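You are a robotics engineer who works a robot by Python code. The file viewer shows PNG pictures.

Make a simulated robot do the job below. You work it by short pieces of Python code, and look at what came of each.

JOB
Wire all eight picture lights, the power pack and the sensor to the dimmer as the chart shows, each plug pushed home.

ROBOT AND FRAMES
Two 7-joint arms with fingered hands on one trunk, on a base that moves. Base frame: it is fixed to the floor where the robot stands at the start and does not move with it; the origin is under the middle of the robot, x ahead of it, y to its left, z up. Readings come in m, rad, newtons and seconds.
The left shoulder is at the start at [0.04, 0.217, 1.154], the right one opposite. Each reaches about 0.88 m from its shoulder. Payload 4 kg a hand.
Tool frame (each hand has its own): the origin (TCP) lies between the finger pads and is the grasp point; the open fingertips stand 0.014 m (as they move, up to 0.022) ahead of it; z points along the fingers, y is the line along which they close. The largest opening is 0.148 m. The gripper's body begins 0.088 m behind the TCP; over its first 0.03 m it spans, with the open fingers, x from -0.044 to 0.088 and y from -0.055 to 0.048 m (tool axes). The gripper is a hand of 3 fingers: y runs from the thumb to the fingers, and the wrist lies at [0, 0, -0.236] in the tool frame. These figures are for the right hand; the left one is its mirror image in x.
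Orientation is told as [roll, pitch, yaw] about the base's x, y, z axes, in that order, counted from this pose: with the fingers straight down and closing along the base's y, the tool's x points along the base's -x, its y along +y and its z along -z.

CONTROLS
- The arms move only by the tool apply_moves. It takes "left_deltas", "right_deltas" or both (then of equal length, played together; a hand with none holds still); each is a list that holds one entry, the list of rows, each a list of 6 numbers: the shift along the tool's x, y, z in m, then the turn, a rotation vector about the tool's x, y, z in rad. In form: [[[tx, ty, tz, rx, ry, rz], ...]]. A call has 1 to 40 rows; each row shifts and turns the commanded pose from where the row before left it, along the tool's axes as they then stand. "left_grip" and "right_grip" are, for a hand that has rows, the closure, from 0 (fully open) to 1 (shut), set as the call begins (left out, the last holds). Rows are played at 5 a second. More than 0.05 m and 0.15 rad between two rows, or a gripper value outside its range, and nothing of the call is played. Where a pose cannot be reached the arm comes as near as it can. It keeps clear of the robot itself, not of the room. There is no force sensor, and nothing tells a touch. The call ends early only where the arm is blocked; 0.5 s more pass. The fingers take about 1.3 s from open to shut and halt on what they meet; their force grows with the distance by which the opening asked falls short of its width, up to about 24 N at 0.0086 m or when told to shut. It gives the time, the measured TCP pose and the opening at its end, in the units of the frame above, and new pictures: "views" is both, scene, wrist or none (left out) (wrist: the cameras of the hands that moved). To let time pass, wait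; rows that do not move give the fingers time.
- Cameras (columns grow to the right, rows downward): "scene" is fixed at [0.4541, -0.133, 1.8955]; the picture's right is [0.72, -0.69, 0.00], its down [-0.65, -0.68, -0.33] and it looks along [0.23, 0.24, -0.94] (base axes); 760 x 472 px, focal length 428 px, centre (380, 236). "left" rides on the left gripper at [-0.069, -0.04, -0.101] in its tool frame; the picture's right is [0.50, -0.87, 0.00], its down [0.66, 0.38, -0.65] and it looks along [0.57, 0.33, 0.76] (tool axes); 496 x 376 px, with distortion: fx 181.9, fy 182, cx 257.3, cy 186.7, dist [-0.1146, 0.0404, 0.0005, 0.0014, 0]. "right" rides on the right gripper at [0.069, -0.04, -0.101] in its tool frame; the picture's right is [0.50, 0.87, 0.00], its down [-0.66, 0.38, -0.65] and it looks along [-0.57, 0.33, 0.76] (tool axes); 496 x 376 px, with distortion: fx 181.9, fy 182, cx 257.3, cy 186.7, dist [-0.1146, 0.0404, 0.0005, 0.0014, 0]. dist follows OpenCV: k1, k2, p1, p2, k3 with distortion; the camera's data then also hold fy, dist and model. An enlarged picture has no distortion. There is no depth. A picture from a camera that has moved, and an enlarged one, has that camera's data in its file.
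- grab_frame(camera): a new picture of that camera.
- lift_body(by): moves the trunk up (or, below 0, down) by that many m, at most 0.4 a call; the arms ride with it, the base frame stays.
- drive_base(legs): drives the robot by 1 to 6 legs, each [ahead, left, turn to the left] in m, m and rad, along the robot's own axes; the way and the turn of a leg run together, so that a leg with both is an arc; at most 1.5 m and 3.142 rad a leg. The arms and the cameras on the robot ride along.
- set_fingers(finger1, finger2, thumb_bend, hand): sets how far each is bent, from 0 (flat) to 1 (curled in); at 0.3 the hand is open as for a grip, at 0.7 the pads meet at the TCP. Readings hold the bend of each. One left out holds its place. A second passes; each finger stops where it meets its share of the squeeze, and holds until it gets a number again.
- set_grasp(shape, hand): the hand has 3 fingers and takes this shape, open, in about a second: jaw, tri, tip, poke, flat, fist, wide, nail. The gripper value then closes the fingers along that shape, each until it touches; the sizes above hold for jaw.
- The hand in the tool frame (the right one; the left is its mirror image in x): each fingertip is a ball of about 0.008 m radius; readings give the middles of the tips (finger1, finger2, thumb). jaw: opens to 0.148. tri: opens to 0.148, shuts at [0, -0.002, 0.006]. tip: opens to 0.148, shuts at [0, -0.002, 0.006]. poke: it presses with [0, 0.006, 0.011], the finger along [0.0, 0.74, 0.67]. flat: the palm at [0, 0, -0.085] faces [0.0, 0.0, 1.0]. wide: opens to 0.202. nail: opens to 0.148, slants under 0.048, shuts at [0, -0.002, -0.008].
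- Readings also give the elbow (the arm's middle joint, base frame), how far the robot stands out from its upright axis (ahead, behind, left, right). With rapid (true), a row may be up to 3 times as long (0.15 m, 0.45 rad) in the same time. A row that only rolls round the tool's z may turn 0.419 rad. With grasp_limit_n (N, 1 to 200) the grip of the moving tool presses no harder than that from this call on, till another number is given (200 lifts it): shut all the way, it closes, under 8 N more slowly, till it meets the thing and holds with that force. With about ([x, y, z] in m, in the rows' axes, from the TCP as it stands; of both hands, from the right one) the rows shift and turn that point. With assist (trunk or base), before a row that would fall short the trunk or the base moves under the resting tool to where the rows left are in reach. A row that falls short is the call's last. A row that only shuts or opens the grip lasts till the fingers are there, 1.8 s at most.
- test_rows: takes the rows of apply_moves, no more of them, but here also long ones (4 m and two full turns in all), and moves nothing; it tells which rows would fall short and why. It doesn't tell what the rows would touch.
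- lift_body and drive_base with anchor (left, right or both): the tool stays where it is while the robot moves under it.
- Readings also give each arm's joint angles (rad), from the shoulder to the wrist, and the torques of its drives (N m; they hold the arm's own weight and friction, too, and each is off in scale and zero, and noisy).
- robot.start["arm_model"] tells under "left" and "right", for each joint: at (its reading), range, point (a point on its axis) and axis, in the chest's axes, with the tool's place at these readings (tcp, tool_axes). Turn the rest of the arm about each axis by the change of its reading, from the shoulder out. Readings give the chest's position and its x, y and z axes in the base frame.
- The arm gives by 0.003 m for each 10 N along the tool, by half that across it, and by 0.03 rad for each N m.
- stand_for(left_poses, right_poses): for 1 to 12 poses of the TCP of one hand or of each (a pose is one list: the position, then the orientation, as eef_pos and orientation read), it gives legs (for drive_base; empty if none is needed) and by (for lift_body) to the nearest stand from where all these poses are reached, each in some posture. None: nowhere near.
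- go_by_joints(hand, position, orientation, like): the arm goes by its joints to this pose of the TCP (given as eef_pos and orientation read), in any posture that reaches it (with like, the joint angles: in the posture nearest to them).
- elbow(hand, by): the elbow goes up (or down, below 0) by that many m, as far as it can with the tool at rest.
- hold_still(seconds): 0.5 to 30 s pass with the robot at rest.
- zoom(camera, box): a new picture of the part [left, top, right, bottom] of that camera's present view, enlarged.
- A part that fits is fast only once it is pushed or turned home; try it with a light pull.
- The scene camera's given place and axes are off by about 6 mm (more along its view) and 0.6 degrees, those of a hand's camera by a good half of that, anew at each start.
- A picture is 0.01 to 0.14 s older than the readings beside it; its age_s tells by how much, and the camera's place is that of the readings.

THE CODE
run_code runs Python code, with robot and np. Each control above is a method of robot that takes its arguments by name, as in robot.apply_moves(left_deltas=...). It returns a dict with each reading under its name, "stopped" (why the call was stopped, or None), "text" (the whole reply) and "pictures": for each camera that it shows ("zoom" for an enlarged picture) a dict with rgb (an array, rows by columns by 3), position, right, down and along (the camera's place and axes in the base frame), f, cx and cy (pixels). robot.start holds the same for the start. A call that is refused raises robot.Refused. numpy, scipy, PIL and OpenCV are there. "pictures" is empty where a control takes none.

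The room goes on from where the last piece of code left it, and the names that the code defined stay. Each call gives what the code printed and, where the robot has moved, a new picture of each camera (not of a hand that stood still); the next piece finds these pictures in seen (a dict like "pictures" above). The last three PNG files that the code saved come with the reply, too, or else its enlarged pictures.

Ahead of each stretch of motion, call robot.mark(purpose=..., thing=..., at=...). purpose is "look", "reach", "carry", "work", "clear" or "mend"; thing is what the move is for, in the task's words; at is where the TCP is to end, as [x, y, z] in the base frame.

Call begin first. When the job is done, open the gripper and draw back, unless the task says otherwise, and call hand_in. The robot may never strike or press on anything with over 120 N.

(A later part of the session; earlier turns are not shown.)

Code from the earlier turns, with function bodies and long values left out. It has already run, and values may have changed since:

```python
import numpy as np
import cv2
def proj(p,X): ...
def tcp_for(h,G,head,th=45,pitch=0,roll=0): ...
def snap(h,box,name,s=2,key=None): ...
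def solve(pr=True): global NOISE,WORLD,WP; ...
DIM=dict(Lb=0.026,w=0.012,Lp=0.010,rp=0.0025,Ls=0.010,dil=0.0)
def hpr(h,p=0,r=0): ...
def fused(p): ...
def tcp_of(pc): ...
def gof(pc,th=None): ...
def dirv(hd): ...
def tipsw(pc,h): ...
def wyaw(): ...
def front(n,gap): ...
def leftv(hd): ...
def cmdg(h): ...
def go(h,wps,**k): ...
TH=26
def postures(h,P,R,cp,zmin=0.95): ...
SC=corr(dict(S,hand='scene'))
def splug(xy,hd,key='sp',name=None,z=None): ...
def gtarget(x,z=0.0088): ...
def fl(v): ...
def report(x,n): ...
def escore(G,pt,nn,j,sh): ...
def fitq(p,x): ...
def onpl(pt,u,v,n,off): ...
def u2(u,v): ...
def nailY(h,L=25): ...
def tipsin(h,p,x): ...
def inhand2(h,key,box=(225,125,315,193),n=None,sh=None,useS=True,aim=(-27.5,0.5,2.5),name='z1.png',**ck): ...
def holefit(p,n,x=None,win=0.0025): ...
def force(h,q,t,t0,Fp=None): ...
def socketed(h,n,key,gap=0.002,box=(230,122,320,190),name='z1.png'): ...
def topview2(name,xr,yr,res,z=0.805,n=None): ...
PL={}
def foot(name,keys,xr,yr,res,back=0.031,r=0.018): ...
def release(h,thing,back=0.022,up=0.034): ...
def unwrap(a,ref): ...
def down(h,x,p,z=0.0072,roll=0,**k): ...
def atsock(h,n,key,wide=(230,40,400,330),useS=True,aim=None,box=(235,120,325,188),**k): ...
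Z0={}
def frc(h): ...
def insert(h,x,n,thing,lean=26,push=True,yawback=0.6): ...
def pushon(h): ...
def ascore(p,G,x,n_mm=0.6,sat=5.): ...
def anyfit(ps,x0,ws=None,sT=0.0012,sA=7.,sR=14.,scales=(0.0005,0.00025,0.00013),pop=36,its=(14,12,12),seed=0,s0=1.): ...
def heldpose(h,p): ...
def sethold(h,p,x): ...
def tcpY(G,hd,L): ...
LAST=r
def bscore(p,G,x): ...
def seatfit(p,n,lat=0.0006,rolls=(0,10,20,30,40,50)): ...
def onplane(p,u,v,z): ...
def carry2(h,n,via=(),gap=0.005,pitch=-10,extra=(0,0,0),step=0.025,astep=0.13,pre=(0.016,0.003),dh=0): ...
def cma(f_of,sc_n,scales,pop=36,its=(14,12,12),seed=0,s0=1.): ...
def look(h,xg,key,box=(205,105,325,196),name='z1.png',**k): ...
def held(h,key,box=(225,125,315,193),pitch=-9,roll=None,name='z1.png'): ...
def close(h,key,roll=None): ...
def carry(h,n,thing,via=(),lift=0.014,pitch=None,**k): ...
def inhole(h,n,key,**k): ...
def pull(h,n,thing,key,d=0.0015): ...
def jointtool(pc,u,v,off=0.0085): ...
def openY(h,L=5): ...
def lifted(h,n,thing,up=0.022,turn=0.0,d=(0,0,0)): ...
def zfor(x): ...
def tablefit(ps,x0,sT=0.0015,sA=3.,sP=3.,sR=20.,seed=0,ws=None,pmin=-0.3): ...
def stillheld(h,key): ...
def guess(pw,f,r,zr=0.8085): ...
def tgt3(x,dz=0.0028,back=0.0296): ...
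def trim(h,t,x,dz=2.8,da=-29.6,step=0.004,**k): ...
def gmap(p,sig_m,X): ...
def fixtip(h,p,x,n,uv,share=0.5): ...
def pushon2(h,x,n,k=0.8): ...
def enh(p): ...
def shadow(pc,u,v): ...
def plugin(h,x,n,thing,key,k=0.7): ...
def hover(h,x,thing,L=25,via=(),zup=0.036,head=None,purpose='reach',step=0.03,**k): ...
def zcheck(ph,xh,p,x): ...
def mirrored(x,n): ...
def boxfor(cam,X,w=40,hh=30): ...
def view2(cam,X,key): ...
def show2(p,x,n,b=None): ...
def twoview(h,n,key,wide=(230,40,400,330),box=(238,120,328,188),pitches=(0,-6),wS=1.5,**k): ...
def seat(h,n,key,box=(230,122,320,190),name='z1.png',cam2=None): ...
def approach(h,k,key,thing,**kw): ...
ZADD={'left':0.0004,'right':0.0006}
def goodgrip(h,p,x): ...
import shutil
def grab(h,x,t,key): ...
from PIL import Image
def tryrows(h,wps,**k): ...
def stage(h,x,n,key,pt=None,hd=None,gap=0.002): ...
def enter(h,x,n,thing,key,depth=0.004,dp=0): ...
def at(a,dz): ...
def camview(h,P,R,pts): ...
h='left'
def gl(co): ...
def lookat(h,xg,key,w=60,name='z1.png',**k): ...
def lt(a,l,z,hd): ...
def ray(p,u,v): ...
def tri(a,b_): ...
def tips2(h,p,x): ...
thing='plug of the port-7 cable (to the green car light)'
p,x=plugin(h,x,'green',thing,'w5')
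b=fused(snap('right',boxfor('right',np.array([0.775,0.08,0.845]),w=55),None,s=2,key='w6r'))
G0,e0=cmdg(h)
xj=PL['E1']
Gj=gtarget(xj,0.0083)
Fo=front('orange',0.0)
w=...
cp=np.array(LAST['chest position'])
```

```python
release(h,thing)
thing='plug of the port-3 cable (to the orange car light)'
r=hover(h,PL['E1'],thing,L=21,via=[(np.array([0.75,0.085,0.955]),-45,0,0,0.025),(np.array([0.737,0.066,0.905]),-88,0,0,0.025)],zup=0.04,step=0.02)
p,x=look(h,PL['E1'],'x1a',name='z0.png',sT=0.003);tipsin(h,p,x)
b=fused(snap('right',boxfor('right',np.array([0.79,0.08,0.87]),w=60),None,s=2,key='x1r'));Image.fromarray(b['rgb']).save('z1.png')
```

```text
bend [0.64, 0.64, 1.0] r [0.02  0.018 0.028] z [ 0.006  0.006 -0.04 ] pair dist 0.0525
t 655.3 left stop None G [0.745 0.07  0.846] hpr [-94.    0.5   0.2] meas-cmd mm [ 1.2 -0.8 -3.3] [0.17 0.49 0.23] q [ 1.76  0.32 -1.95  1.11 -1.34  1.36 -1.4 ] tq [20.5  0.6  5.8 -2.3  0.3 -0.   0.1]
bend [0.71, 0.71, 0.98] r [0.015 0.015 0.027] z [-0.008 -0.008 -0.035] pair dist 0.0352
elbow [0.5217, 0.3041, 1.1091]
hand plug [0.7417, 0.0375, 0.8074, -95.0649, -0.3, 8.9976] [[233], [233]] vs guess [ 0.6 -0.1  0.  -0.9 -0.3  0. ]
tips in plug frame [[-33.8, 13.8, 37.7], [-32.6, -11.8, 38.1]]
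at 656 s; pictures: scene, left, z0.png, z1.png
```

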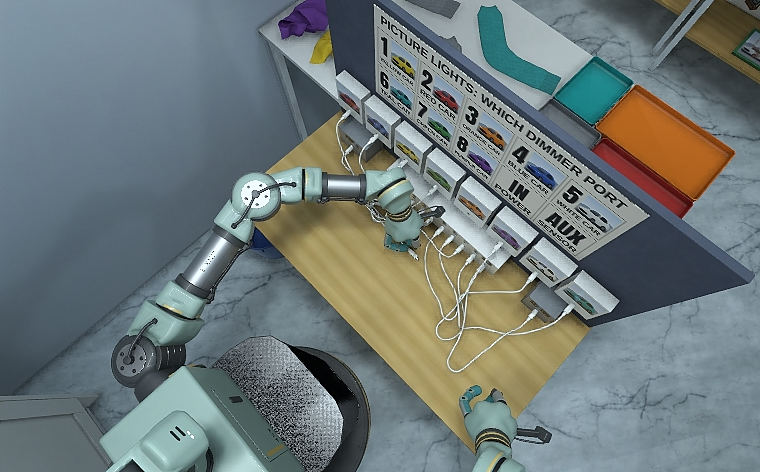

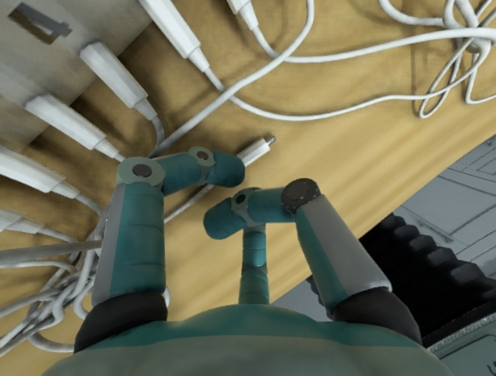

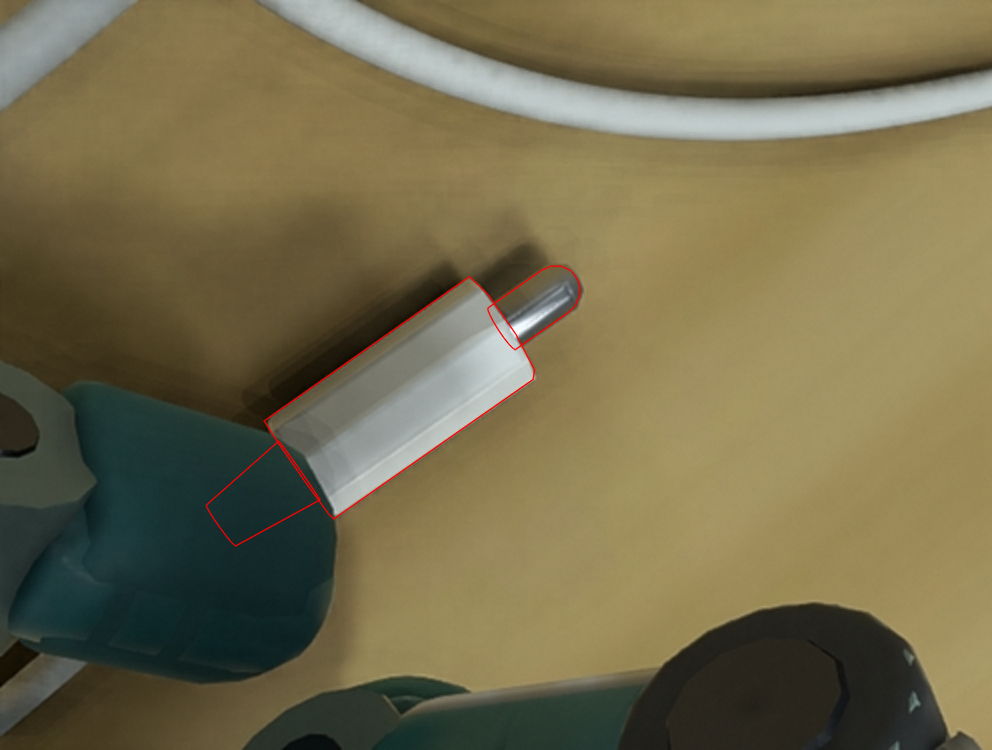

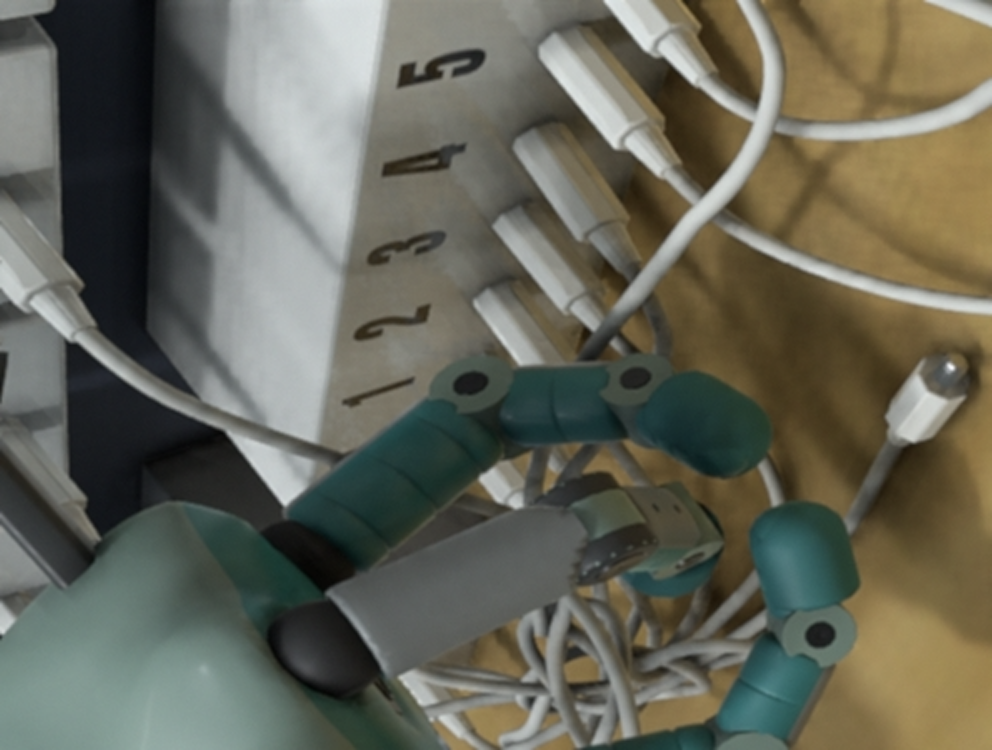

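```python
b['position']=b['position']+np.array([-1.1,0.8,0.8])*1e-3
pf=fused(snap(h,(90,80,250,201),None,s=2,key='x1f'));Image.fromarray(pf['rgb']).save('z0.png')
s_=992/160
for nm,uv,uvr in(('PIP',(142,171),(468,383)),('DIP',(203,157),(635,378))):
    # raw pixel -> ray with distortion
    K_=np.array([[181.9,0,257.3],[0,182,186.7],[0,0,1]]);n_=cv2.undistortPoints(np.array([[uv]],float),K_,np.array([-0.1146,0.0404,0.0005,0.0014,0]))[0,0]
    Pq,Rq=tcp_of(p);o_=Pq+Rq@np.array([-0.069,-0.04,-0.101]);d_=Rq@(np.array([0.57,0.33,0.76])+n_[0]*np.array([0.5,-0.87,0])+n_[1]*np.array([0.66,0.38,-0.65]))
    print(nm,tri((o_,d_/np.linalg.norm(d_)),ray(b,*uvr)))
print(tipsw(p,h).round(4))
C_=np.array(SC['position']);im=b['rgb'].copy()
for xy in[(0.809,0.09),(0.805,0.06),(0.811,0.115),(0.801,0.105)]:
    for z_,col in((0.83,(255,0,0)),(0.84,(0,200,0)),(0.85,(0,0,255))):
        X=C_+(np.r_[xy,0.805]-C_)*(C_[2]-z_)/(C_[2]-0.805);cv2.circle(im,tuple(proj(b,X)[0].astype(int)),4,col,-1)
    print(xy,(C_+(np.r_[xy,0.805]-C_)*(C_[2]-0.84)/(C_[2]-0.805)).round(3))
Image.fromarray(im).save('z1.png')
```

```text
PIP (array([0.802, 0.096, 0.868]), np.float64(3.5))
DIP (array([0.782, 0.076, 0.846]), np.float64(3.1))
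[[0.758 0.07  0.845]
 [0.733 0.071 0.845]
 [0.748 0.098 0.864]]
(0.809, 0.09) [0.798 0.083 0.84 ]
(0.805, 0.06) [0.794 0.054 0.84 ]
(0.811, 0.115) [0.8   0.107 0.84 ]
(0.801, 0.105) [0.79  0.097 0.84 ]
at 656 s; pictures: z0.png, z1.png
```

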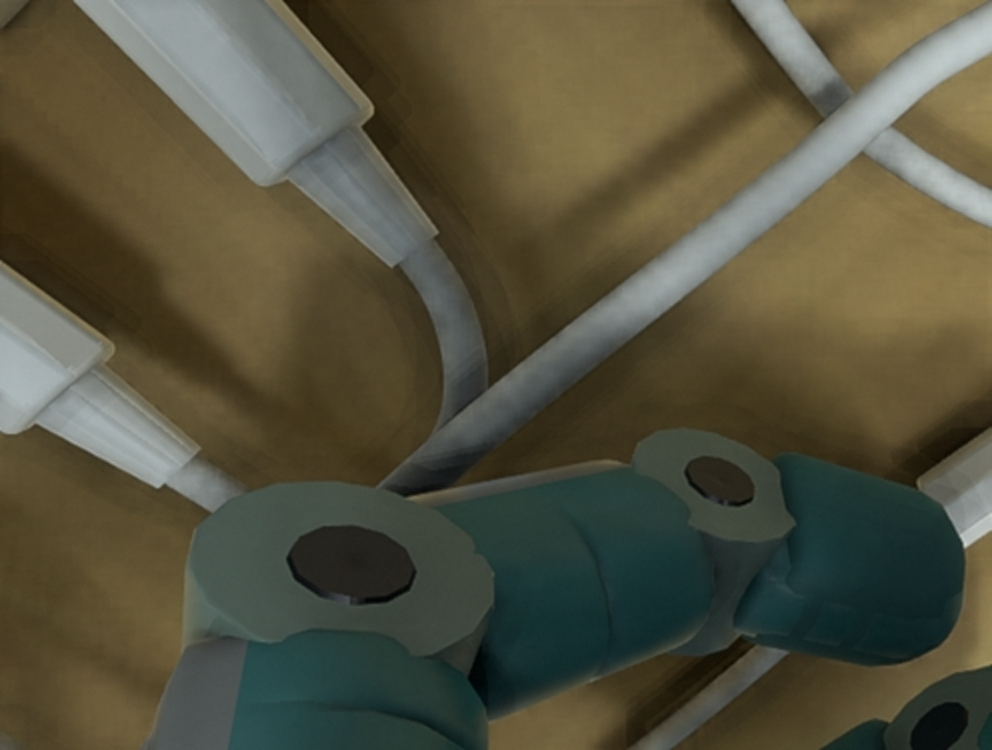

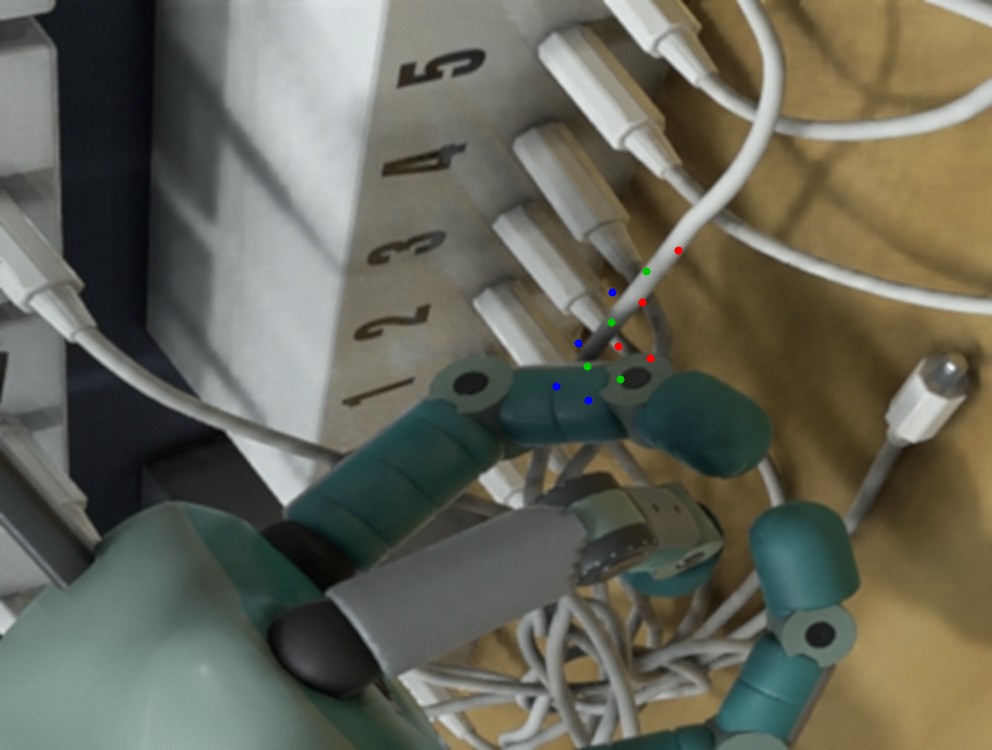

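```python
Gc,ec=cmdg(h);Gm,em=gof(p);off=0.7*(Gc-Gm);off[2]=0.5*off[2]+0.0006
G=gtarget(x,zfor(x)+ZADD[h]+0.0008)+off-0.0008*leftv(x[3]);a_=(x[3]+9,0,1.5);Z0[h]=np.array(LAST[h+'_joint torques'])
r=go(h,[(G+[-0.002,0,0.014],*a_,0.010),(G+[0,0,0.003],*a_,0.005),(G,*a_,0.002)]);frc(h);print(r[h+'_fingertips'])
p,x=look(h,x,'x1b',box=(215,115,325,198));t=tipsin(h,p,x);t2=tips2(h,p,x)
b=fused(snap('right',boxfor('right',np.array([0.79,0.08,0.84]),w=50),None,s=2,key='x2r'));Image.fromarray(b['rgb']).save('z0.png')
```

```text
t 658.3 left stop None G [0.742 0.067 0.81 ] hpr [-85.9   0.3   1.7] meas-cmd mm [ 0.4 -0.8 -3.9] [0.14 0.26 0.16] q [ 1.72  0.35 -1.96  1.23 -1.4   1.18 -1.12] tq [19.3  0.7  6.2 -2.2  0.2 -0.1  0.1]
force [ 0.2 -0.9 -1.1]
[[-0.0125, 0.0085, -0.008], [0.0131, 0.0077, -0.0082], [0.0003, 0.028, -0.0405]]
hand plug [0.7415, 0.0375, 0.8074, -94.7852, -0.3, 6.8636] [[221], [224]] vs guess [-0.3 -0.   0.   0.3  0.  -0. ]
tips in plug frame [[-32.4, 10.7, 1.9], [-27.8, -14.5, 1.5]]
table fit [[-31.7, 11.3, 2.5], [-27.6, -14.2, 1.7]] free fit [[-31.6, 12.3, 4.5], [-28.1, -13.3, 3.5]] [234] [-93.6  -2.8]
at 658 s; pictures: scene, left, z1.png, z0.png
```

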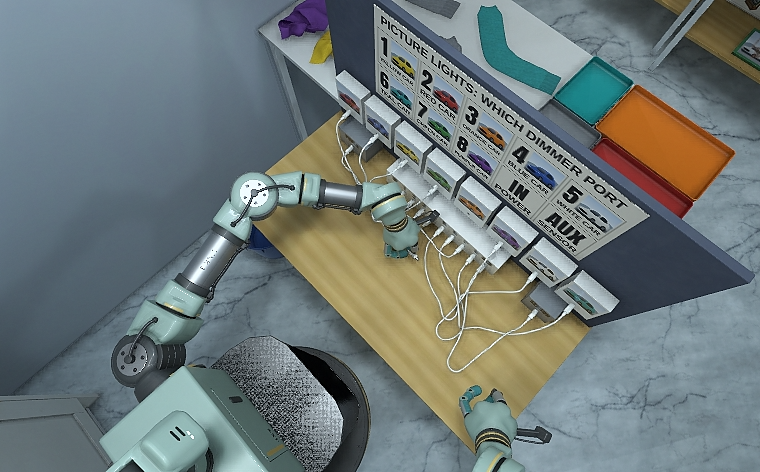

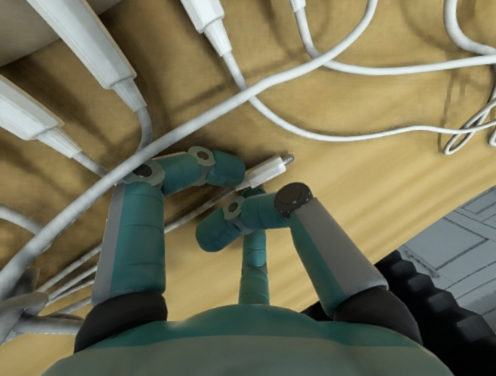

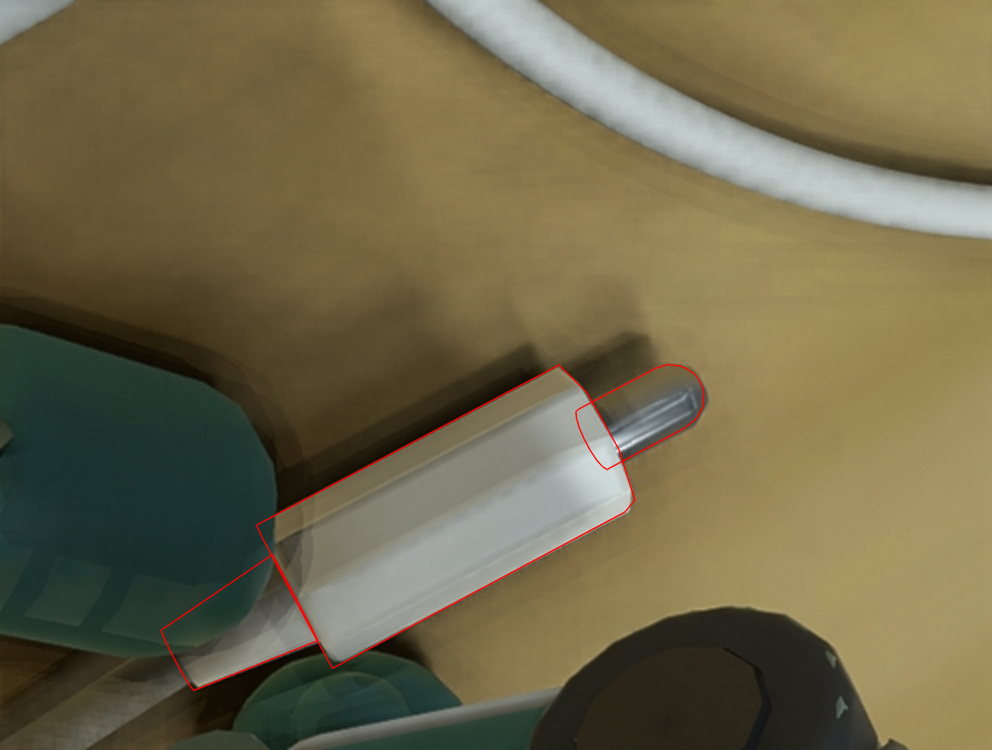

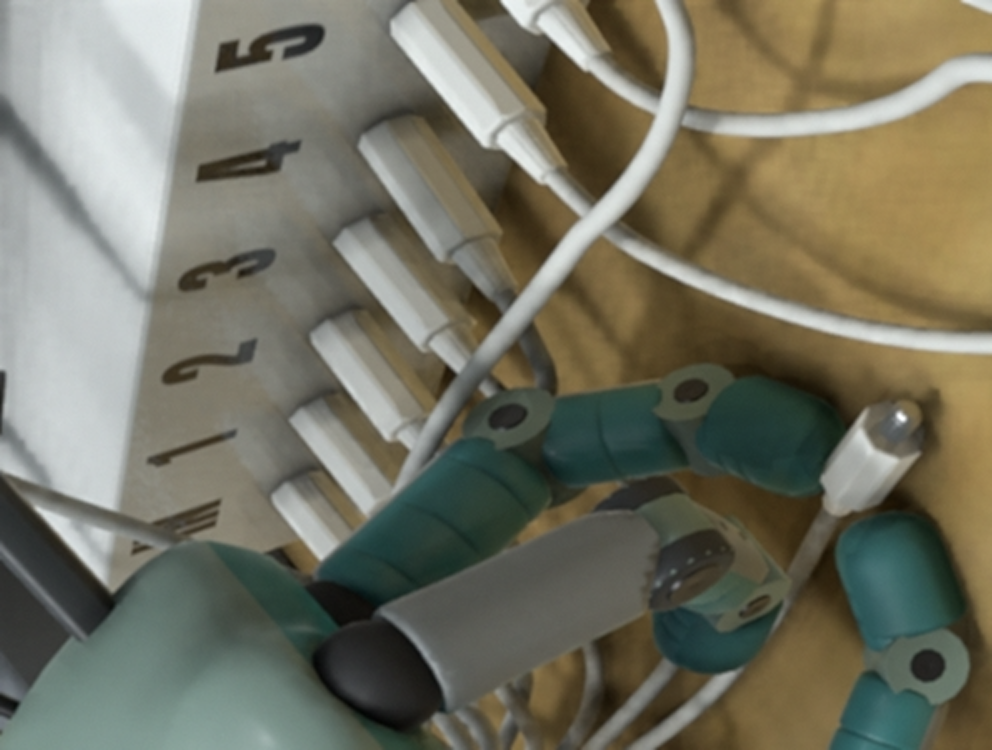

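```python
p,x=close(h,'x3',roll=x[5]);shutil.move('z1.png','z0.png');ok=goodgrip(h,p,x);print(x,cmdg(h))
```

```text
bend [0.75, 0.75, 1.0] r [0.009 0.008 0.028] z [-0.01  -0.01  -0.039] pair dist 0.0399
[[-0.0089, 0.002, -0.0099], [0.0075, 0.0014, -0.0099]] tip distance 16.4
score [[222], [217]] slide 1.4 in hand: yaw,pitch [ -1.4 -15.8] tips [[-30.9, 9.8, 3.8], [-29.9, -6.6, 3.2]]
good grip True
[  0.743   0.032   0.817 -87.722 -15.545   4.887] (array([0.742, 0.033, 0.821]), array([-87.927, -15.786,   1.558]))
at 659 s; pictures: scene, z0.png
```

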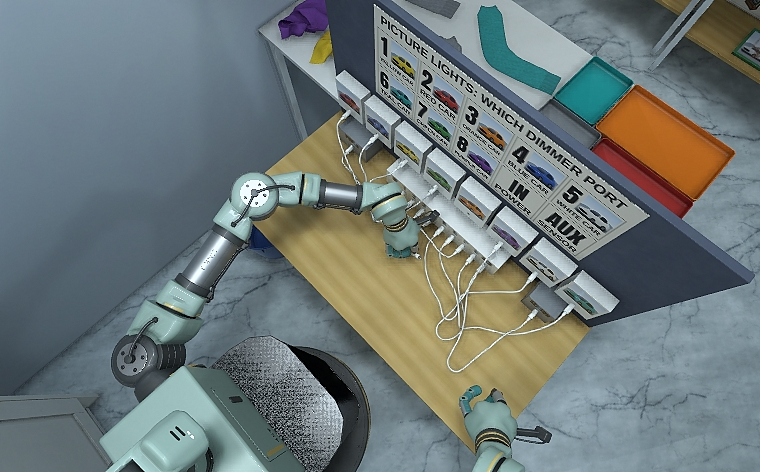

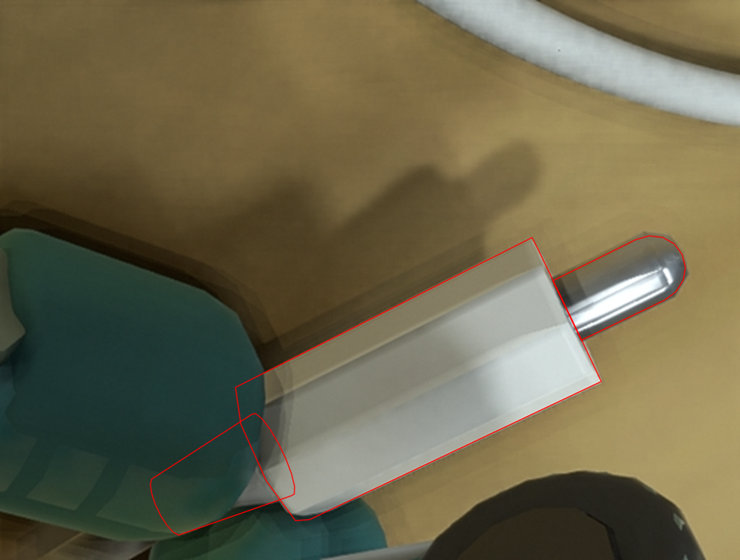

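```python
G0,e0=cmdg(h);Z0[h]=np.array(LAST[h+'_joint torques'])
robot.mark(purpose='carry',thing=thing,at=fl(tcp_for(h,front('orange',0.005),wyaw(),TH,-14)[0]))
r=go(h,[(G0+[-0.007,-0.001,0.010],e0[0],e0[1],0,0.007),(np.array([0.735,0.005,0.86]),-85,-16,0,0.012),(np.array([0.748,-0.022,0.885]),-80,-16,0,0.012)]);frc(h)
print(stillheld(h,'x4'))
topview2('top.png',(0.68,0.90),(0.0,0.44),0.00032)
b=fused(snap('right',boxfor('right',np.array([0.78,0.17,0.85]),w=50),None,s=2,key='x4r'));Image.fromarray(b['rgb']).save('z0.png')
```

```text
t 661.5 left stop None G [ 0.747 -0.023  0.881] hpr [-80.1 -15.7   0.4] meas-cmd mm [-1.1 -1.3 -3.5] [-0.07  0.32  0.35] q [ 1.82  0.24 -1.96  1.18 -1.37  1.24 -0.92] tq [20.5  1.1  6.4 -2.5  0.3 -0.4  0.2]
force [0.7 0.2 0.7]
held score [219] [-0.1  0.3 -0.4  0.   0.   1.2] in hand: yaw,pitch [ -1.3 -15.5] tips [[-30.8, 9.2, 3.3], [-29.5, -6.4, 3.7]]
True
at 661 s; pictures: scene, left, top.png, z0.png
```

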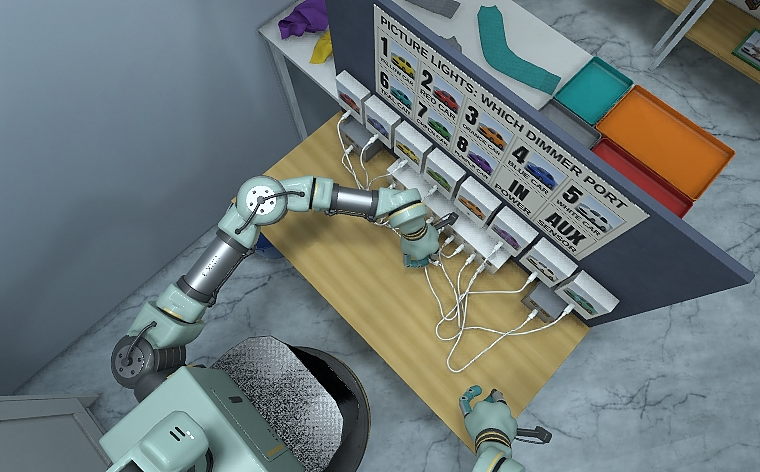

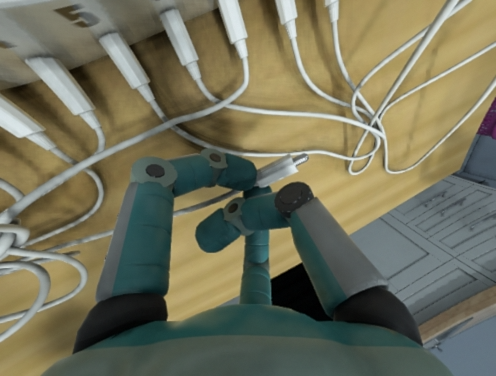

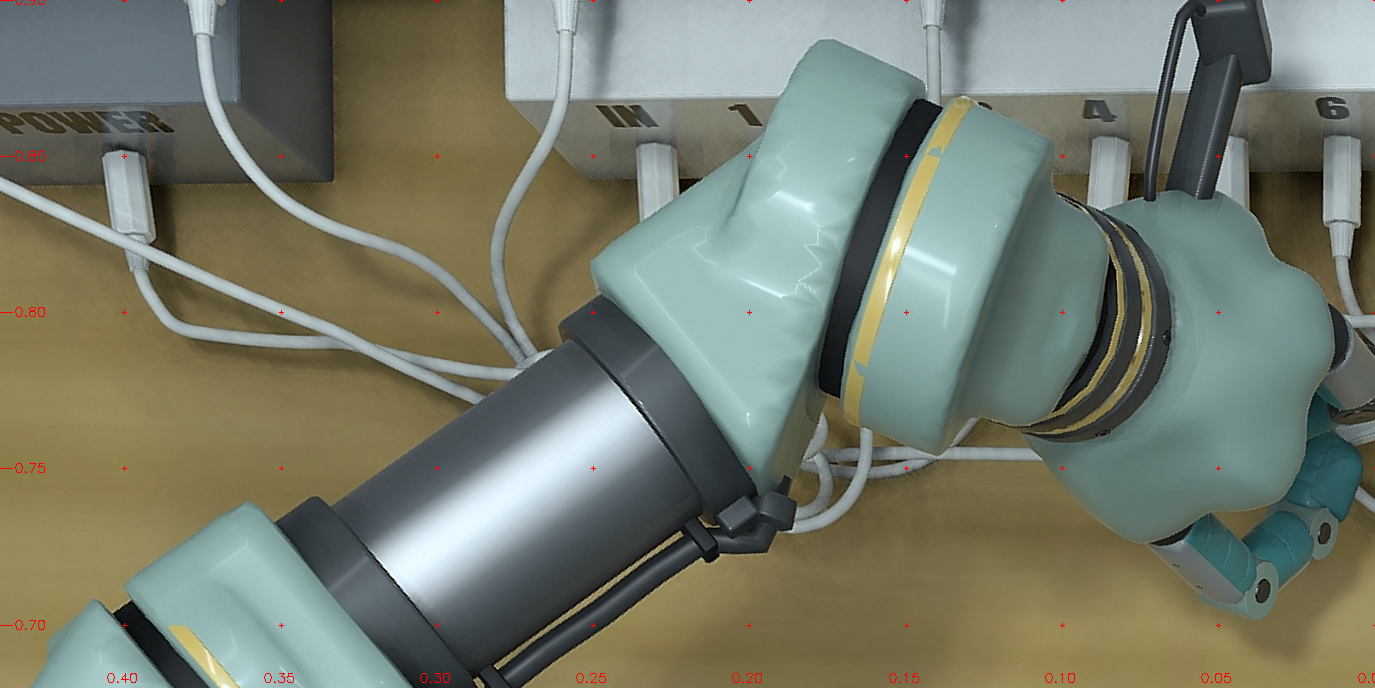

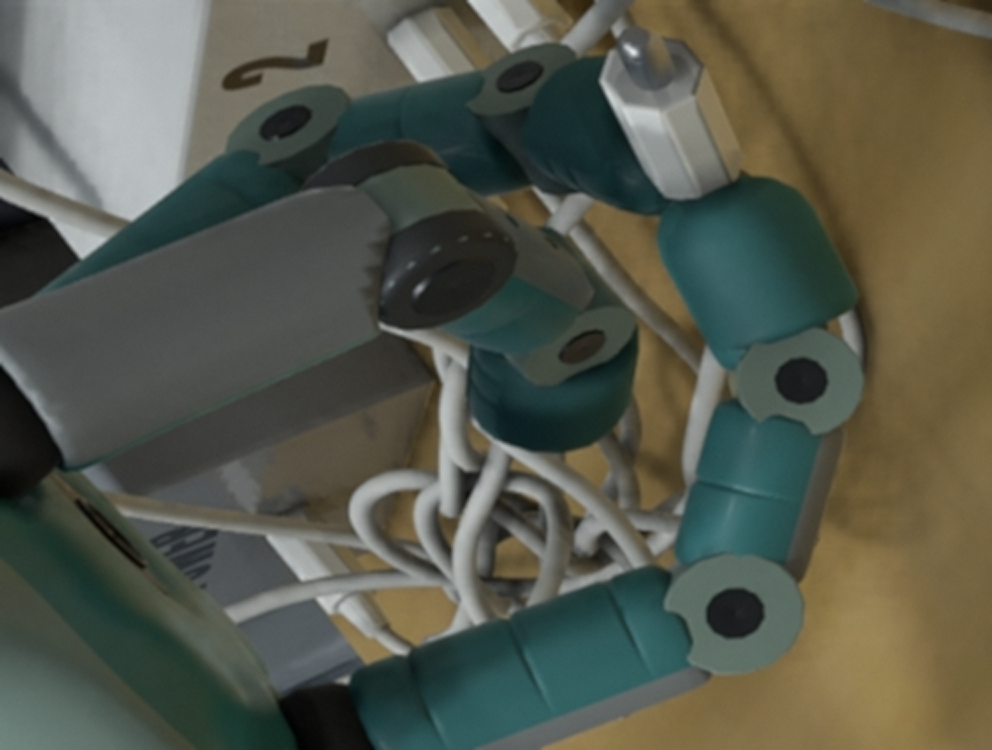

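```python
r=carry2(h,'orange',via=[(np.array([0.772,-0.045,0.912]),-66,-16,0,0.014),(np.array([0.818,-0.018,0.926]),-30,-15,0,0.016)],gap=0.006,pitch=-15,pre=(0.012,0.002),step=0.016,dh=2,extra=(0,0.001,0.001))
frc(h)
p,x=twoview(h,'orange','x5',pitches=(0,-6))
```

```text
t 666.0 left stop None G [0.867 0.01  0.915] hpr [  2.4 -15.1   0.2] meas-cmd mm [-0.4 -0.3 -3.8] [-0.3  -0.11  0.23] q [ 1.87 -0.1  -2.2   0.7  -1.51  1.36  0.4 ] tq [21.6  2.8  3.7 -4.  -0.2 -0.5  0.2]
[[-0.0081, 0.0024, -0.0094], [0.0075, 0.0014, -0.0099]] tip distance 15.6 elbow [0.5179, 0.1554, 1.1485]
force [2.  3.1 1.1]
locate [-0.   2.1 -0.7] hole [ 0.  -0.1  0.1] 629 right hole [-0.5  0.9  0.8] 630
 mono [159] -19.7 slide -0.4 both [156, 162] 398 mid [-30.7   0.8   4.4] tip-socket [-7.1  0.9 -0.1] F-socket [-15.8   1.4  -3.5] head,pitch -3.1 -20.9
 mono [165] -20.1 slide 0.8 both [156, 167] 405 mid [-30.5   1.1   4.8] tip-socket [-7.3  1.2  0.2] F-socket [-15.9   1.5  -3.3] head,pitch -2.3 -22.1
in hand: yaw,pitch [ -5.3 -22.4] tips [[-31.7, 8.8, 4.9], [-29.4, -6.6, 4.8]]
tip-socket [-7.3  1.2  0.2] F-socket [-15.9   1.5  -3.3] head,pitch -2.3 -22.1
at 666 s; pictures: scene, left, z1.png
```

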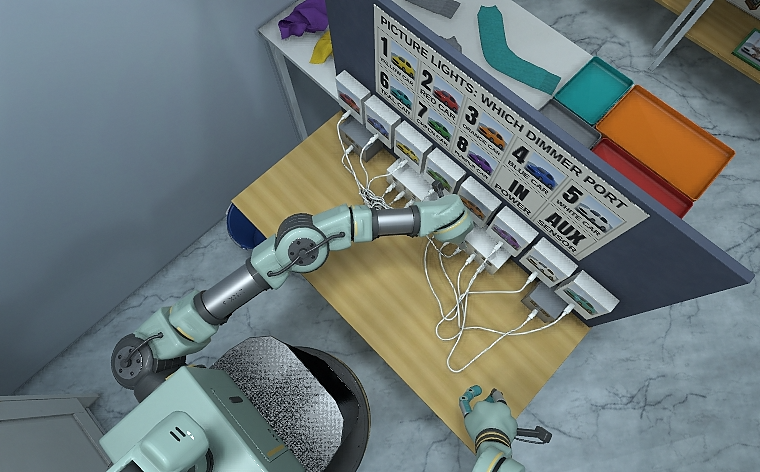

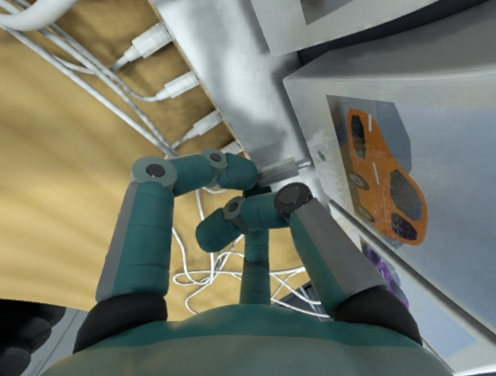

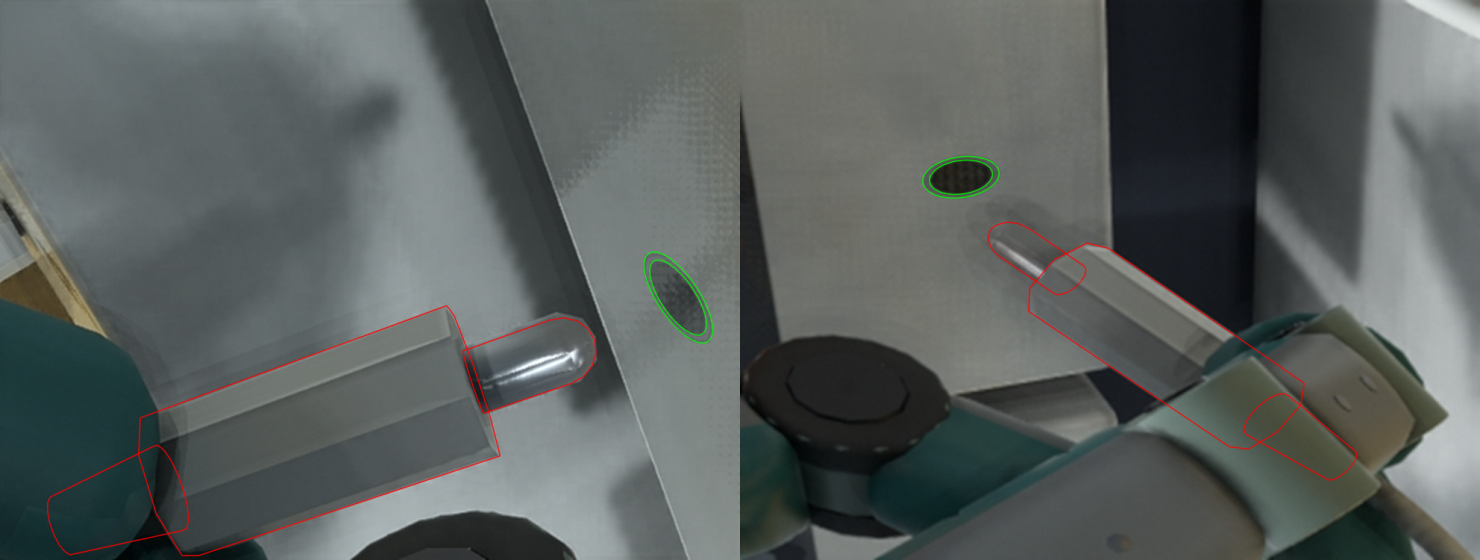

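```python
p,x=enter(h,x,'orange',thing,'x6',depth=0.0045,dp=2)
```

```text
t 667.7 left stop None G [0.878 0.006 0.919] hpr [ -1.3 -20.3   0.1] meas-cmd mm [-0.6 -1.5 -3.5] [ 0.01 -0.38  0.14] q [ 1.78 -0.22 -2.21  0.34 -1.48  1.52  0.14] tq [22.5  2.4  2.  -5.1 -0.5 -1.3  0.2]
force [ 4.  -0.2  0.2]
locate [0. 0. 0.] hole [-0.7  2.4 -1.6] 200 right hole [0.1 0.1 0.1] 169
 mono [133] -15.1 slide -6.0 both [135, 113] 286 mid [-30.7  -1.1   0.3] tip-socket [ 2.8 -0.7 -1. ] F-socket [-6.2  0.  -3.2] head,pitch -4.7 -13.8
in hand: yaw,pitch [ -8.2 -15.9] tips [[-32.0, 7.8, -0.2], [-29.5, -9.9, 0.7]]
tip-socket [ 2.8 -0.7 -1. ] F-socket [-6.2  0.  -3.2] head,pitch -4.7 -13.8
at 668 s; pictures: scene, left, z1.png
```

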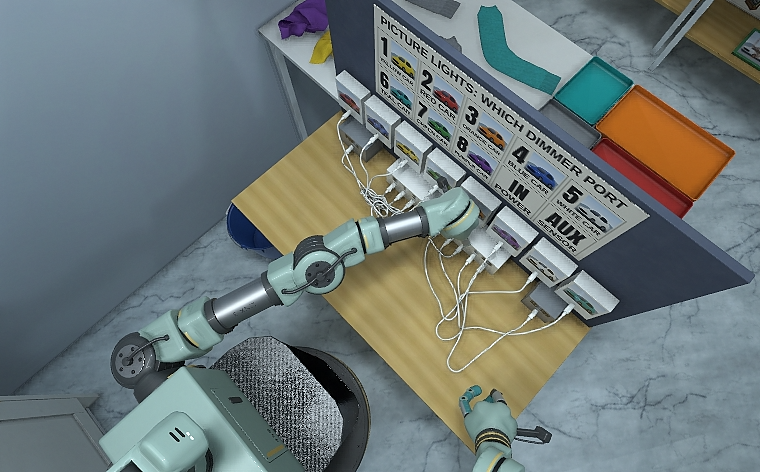

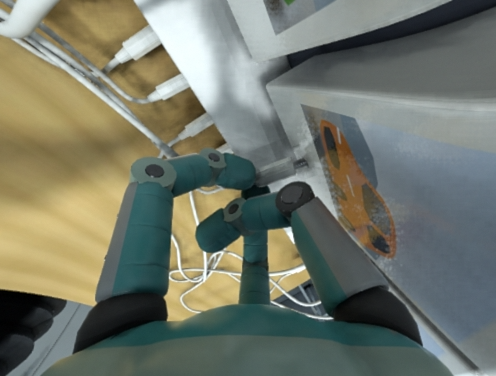

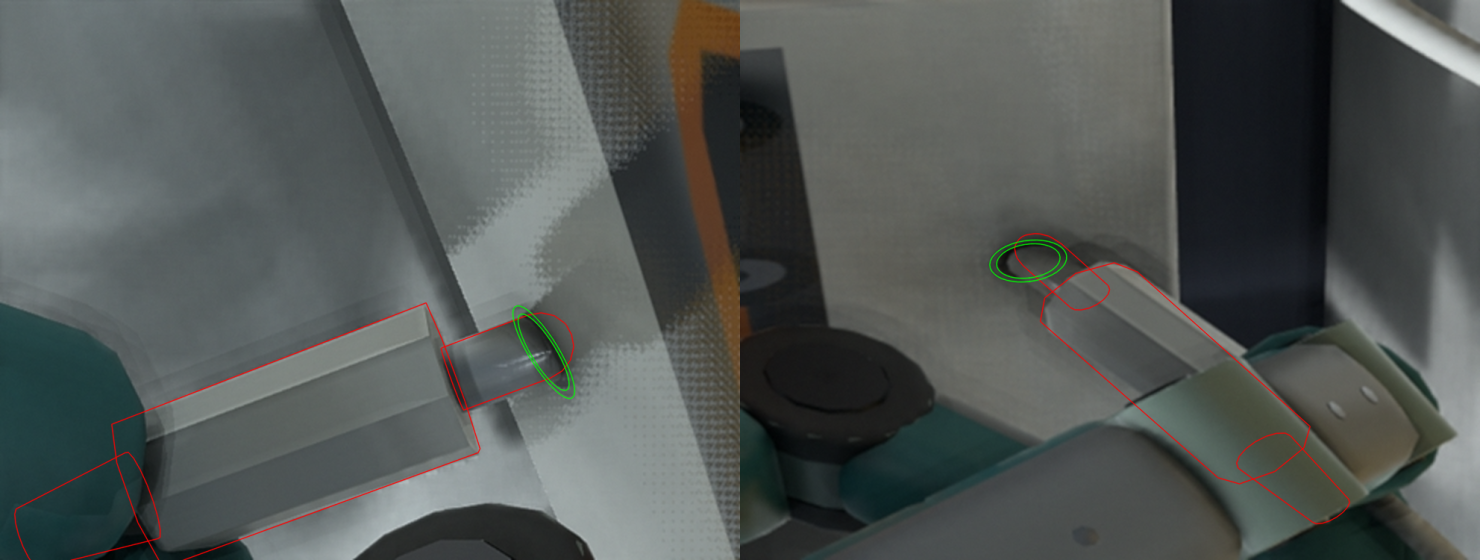

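```python
b=SB_;R_=[]
for pt in(-17,-19.5,-22):
    xa=np.r_[WORLD['orange']+0.002*dirv(wyaw())-hpr(-2.5,pt)[:,0]*DIM['Lp'],-2.5,pt,x[5]]
    x2_,q2,m=anyfit([p,b],xa,ws=[1,1.5],scales=(0.00025,0.00013),its=(10,10),s0=0.35,sT=0.001,sA=4)
    Tw=tipsw(p,h);print(q2,((Tw[:2].mean(0)-x2_[:3])@hpr(x2_[3],x2_[4])*1e3).round(1),end=' ');report(x2_,'orange');R_.append((q2[0]+1.5*q2[1],x2_))
x=max(R_,key=lambda a:a[0])[1];sethold(h,p,x);show2(p,x,'orange')
```

```text
[141, 105] [-30.1  -0.4   1.7] tip-socket [1.8 0.5 0.6] F-socket [-7.1  0.8 -2.3] head,pitch -1.9 -18.5
[136, 125] [-30.6   0.5   3.1] tip-socket [ 2.6 -0.3 -0.3] F-socket [-6.2 -0.  -3.3] head,pitch -1.7 -18.9
[136, 156] [-30.3   1.3   4.2] tip-socket [2.2 0.3 0.5] F-socket [-6.4  0.3 -3. ] head,pitch 0.3 -21.7
in hand: yaw,pitch [ -3.1 -23.8] tips [[-30.9, 10.2, 3.6], [-29.7, -7.6, 4.7]]
at 668 s; pictures: z1.png
```

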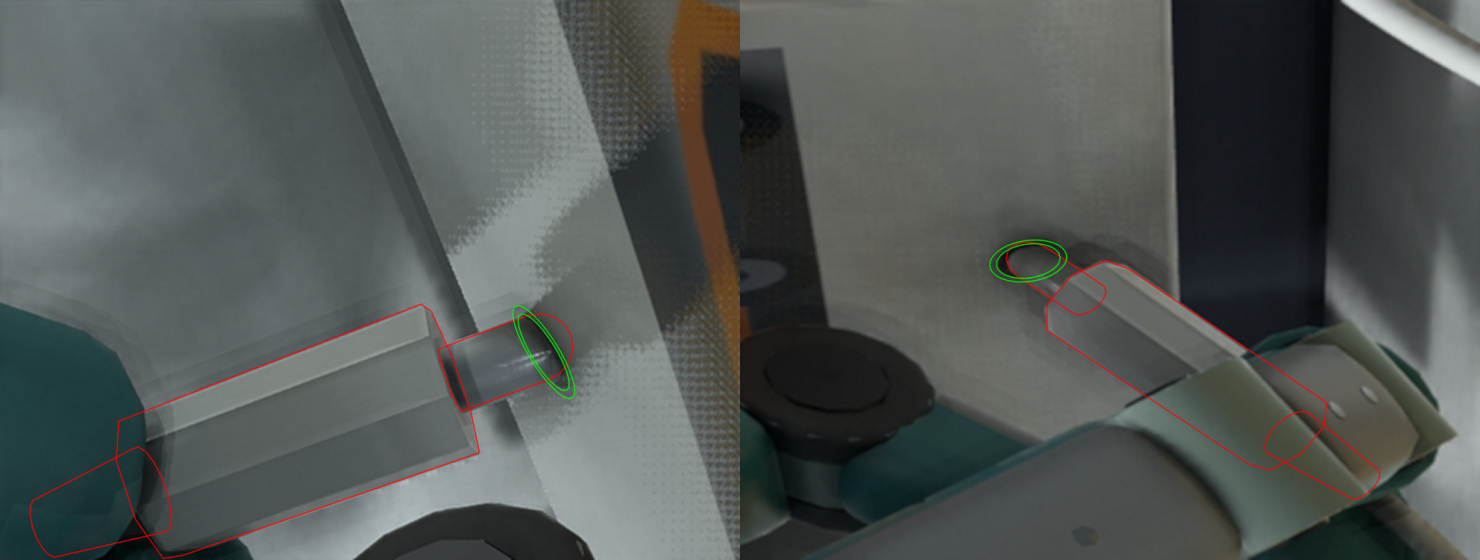

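```python
p,x=plugin(h,x,'orange',thing,'x7')
```

```text
lean now 18.9 hand heading 3.3
t 669.9 None tcp [0.852 0.007 0.919] meas-cmd [-2.  -1.2 -5.1] tq [23.2  3.1  4.1 -5.  -0.8 -1.4  0.2]
[[-0.009, 0.0031, -0.0071], [0.0081, 0.0044, -0.0087]]
force [-0.1 -0.3  2.4]
locate [0. 0. 0.] hole [ 0.2  1.6 -1.1] 194 right hole [-0.5 -0.2 -0.1] 158
 mono [150] -4.5 slide 0.4 both [142, 110] 306 mid [-31.4   0.7   4.1] tip-socket [3.6 0.1 0.1] F-socket [-5.7  0.1 -0.2] head,pitch -0.3 -1.6
in hand: yaw,pitch [-1.6  2.9] tips [[-30.7, 9.3, 3.7], [-32.1, -7.9, 4.5]]
tip-socket [3.6 0.1 0.1] F-socket [-5.7  0.1 -0.2] head,pitch -0.3 -1.6
on the axis by a slide of 0.1 tip [ 3.6 -0.   0. ]
tail error [ 0.  -0.2  1.1]
t 671.7 None tcp [0.864 0.006 0.925] meas-cmd [-7.3 -2.6 -3.9] tq [24.6  4.7  2.3 -8.2 -2.1 -4.2  0.1]
[[-0.011, 0.011, -0.0063], [0.0083, 0.0102, -0.0083]]
force [15.9 -1.9  0.6]
hand gap -1.0 127 97  right gap -1.75 82 47
at 672 s; pictures: scene, left, z0.png, z1.png
```

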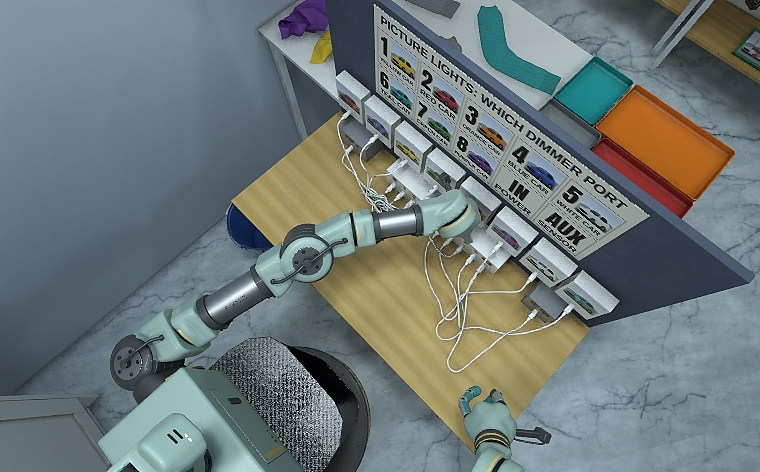

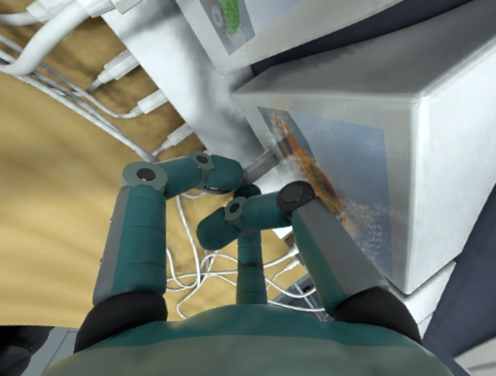

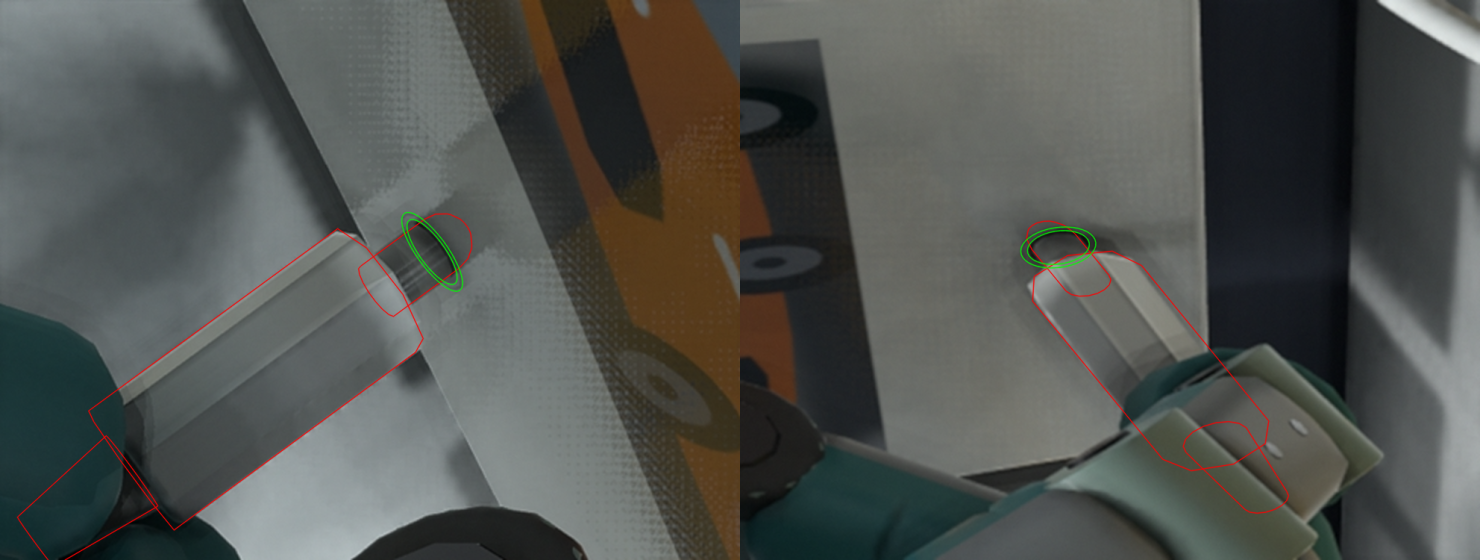

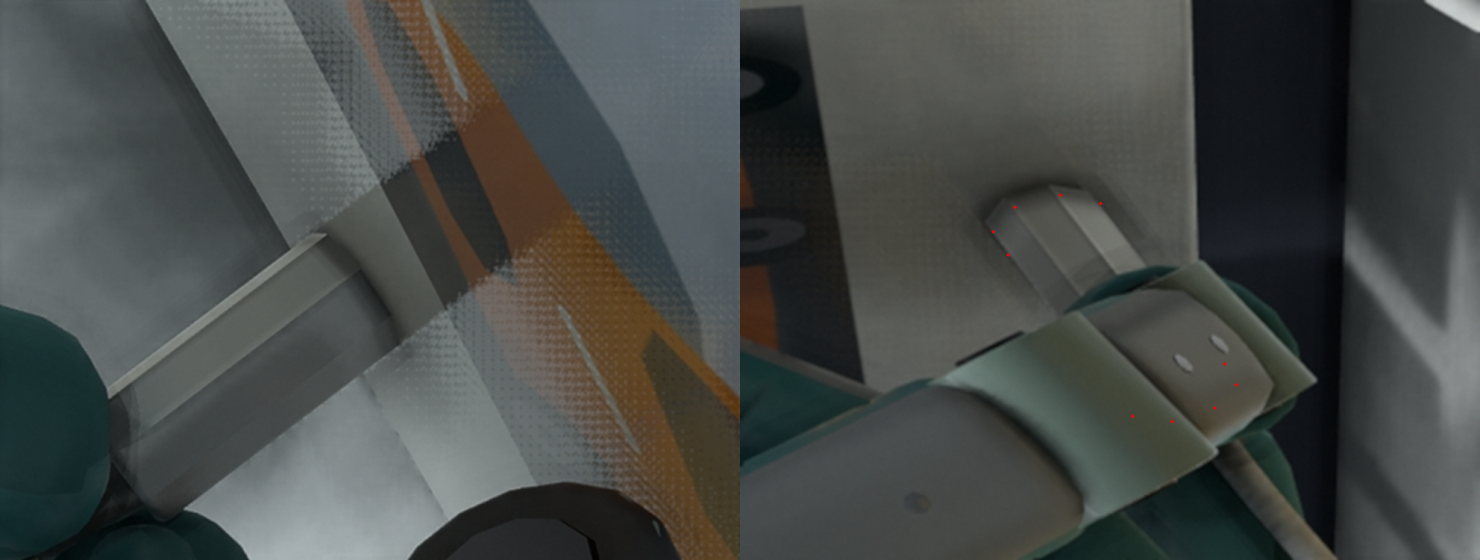

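```python
im=pull(h,'orange',thing,'x8')
```

```text
t 672.8 None tcp [0.857 0.007 0.92 ] meas-cmd [ 1.2 -1.3 -4. ] tq [22.9  2.8  4.4 -4.1 -0.3 -0.7  0.2]
force [-4.6  0.2  2.7]
hand gap -0.25 120 101  right gap -1.0 105 63
at 673 s; pictures: scene, left, z1.png
```

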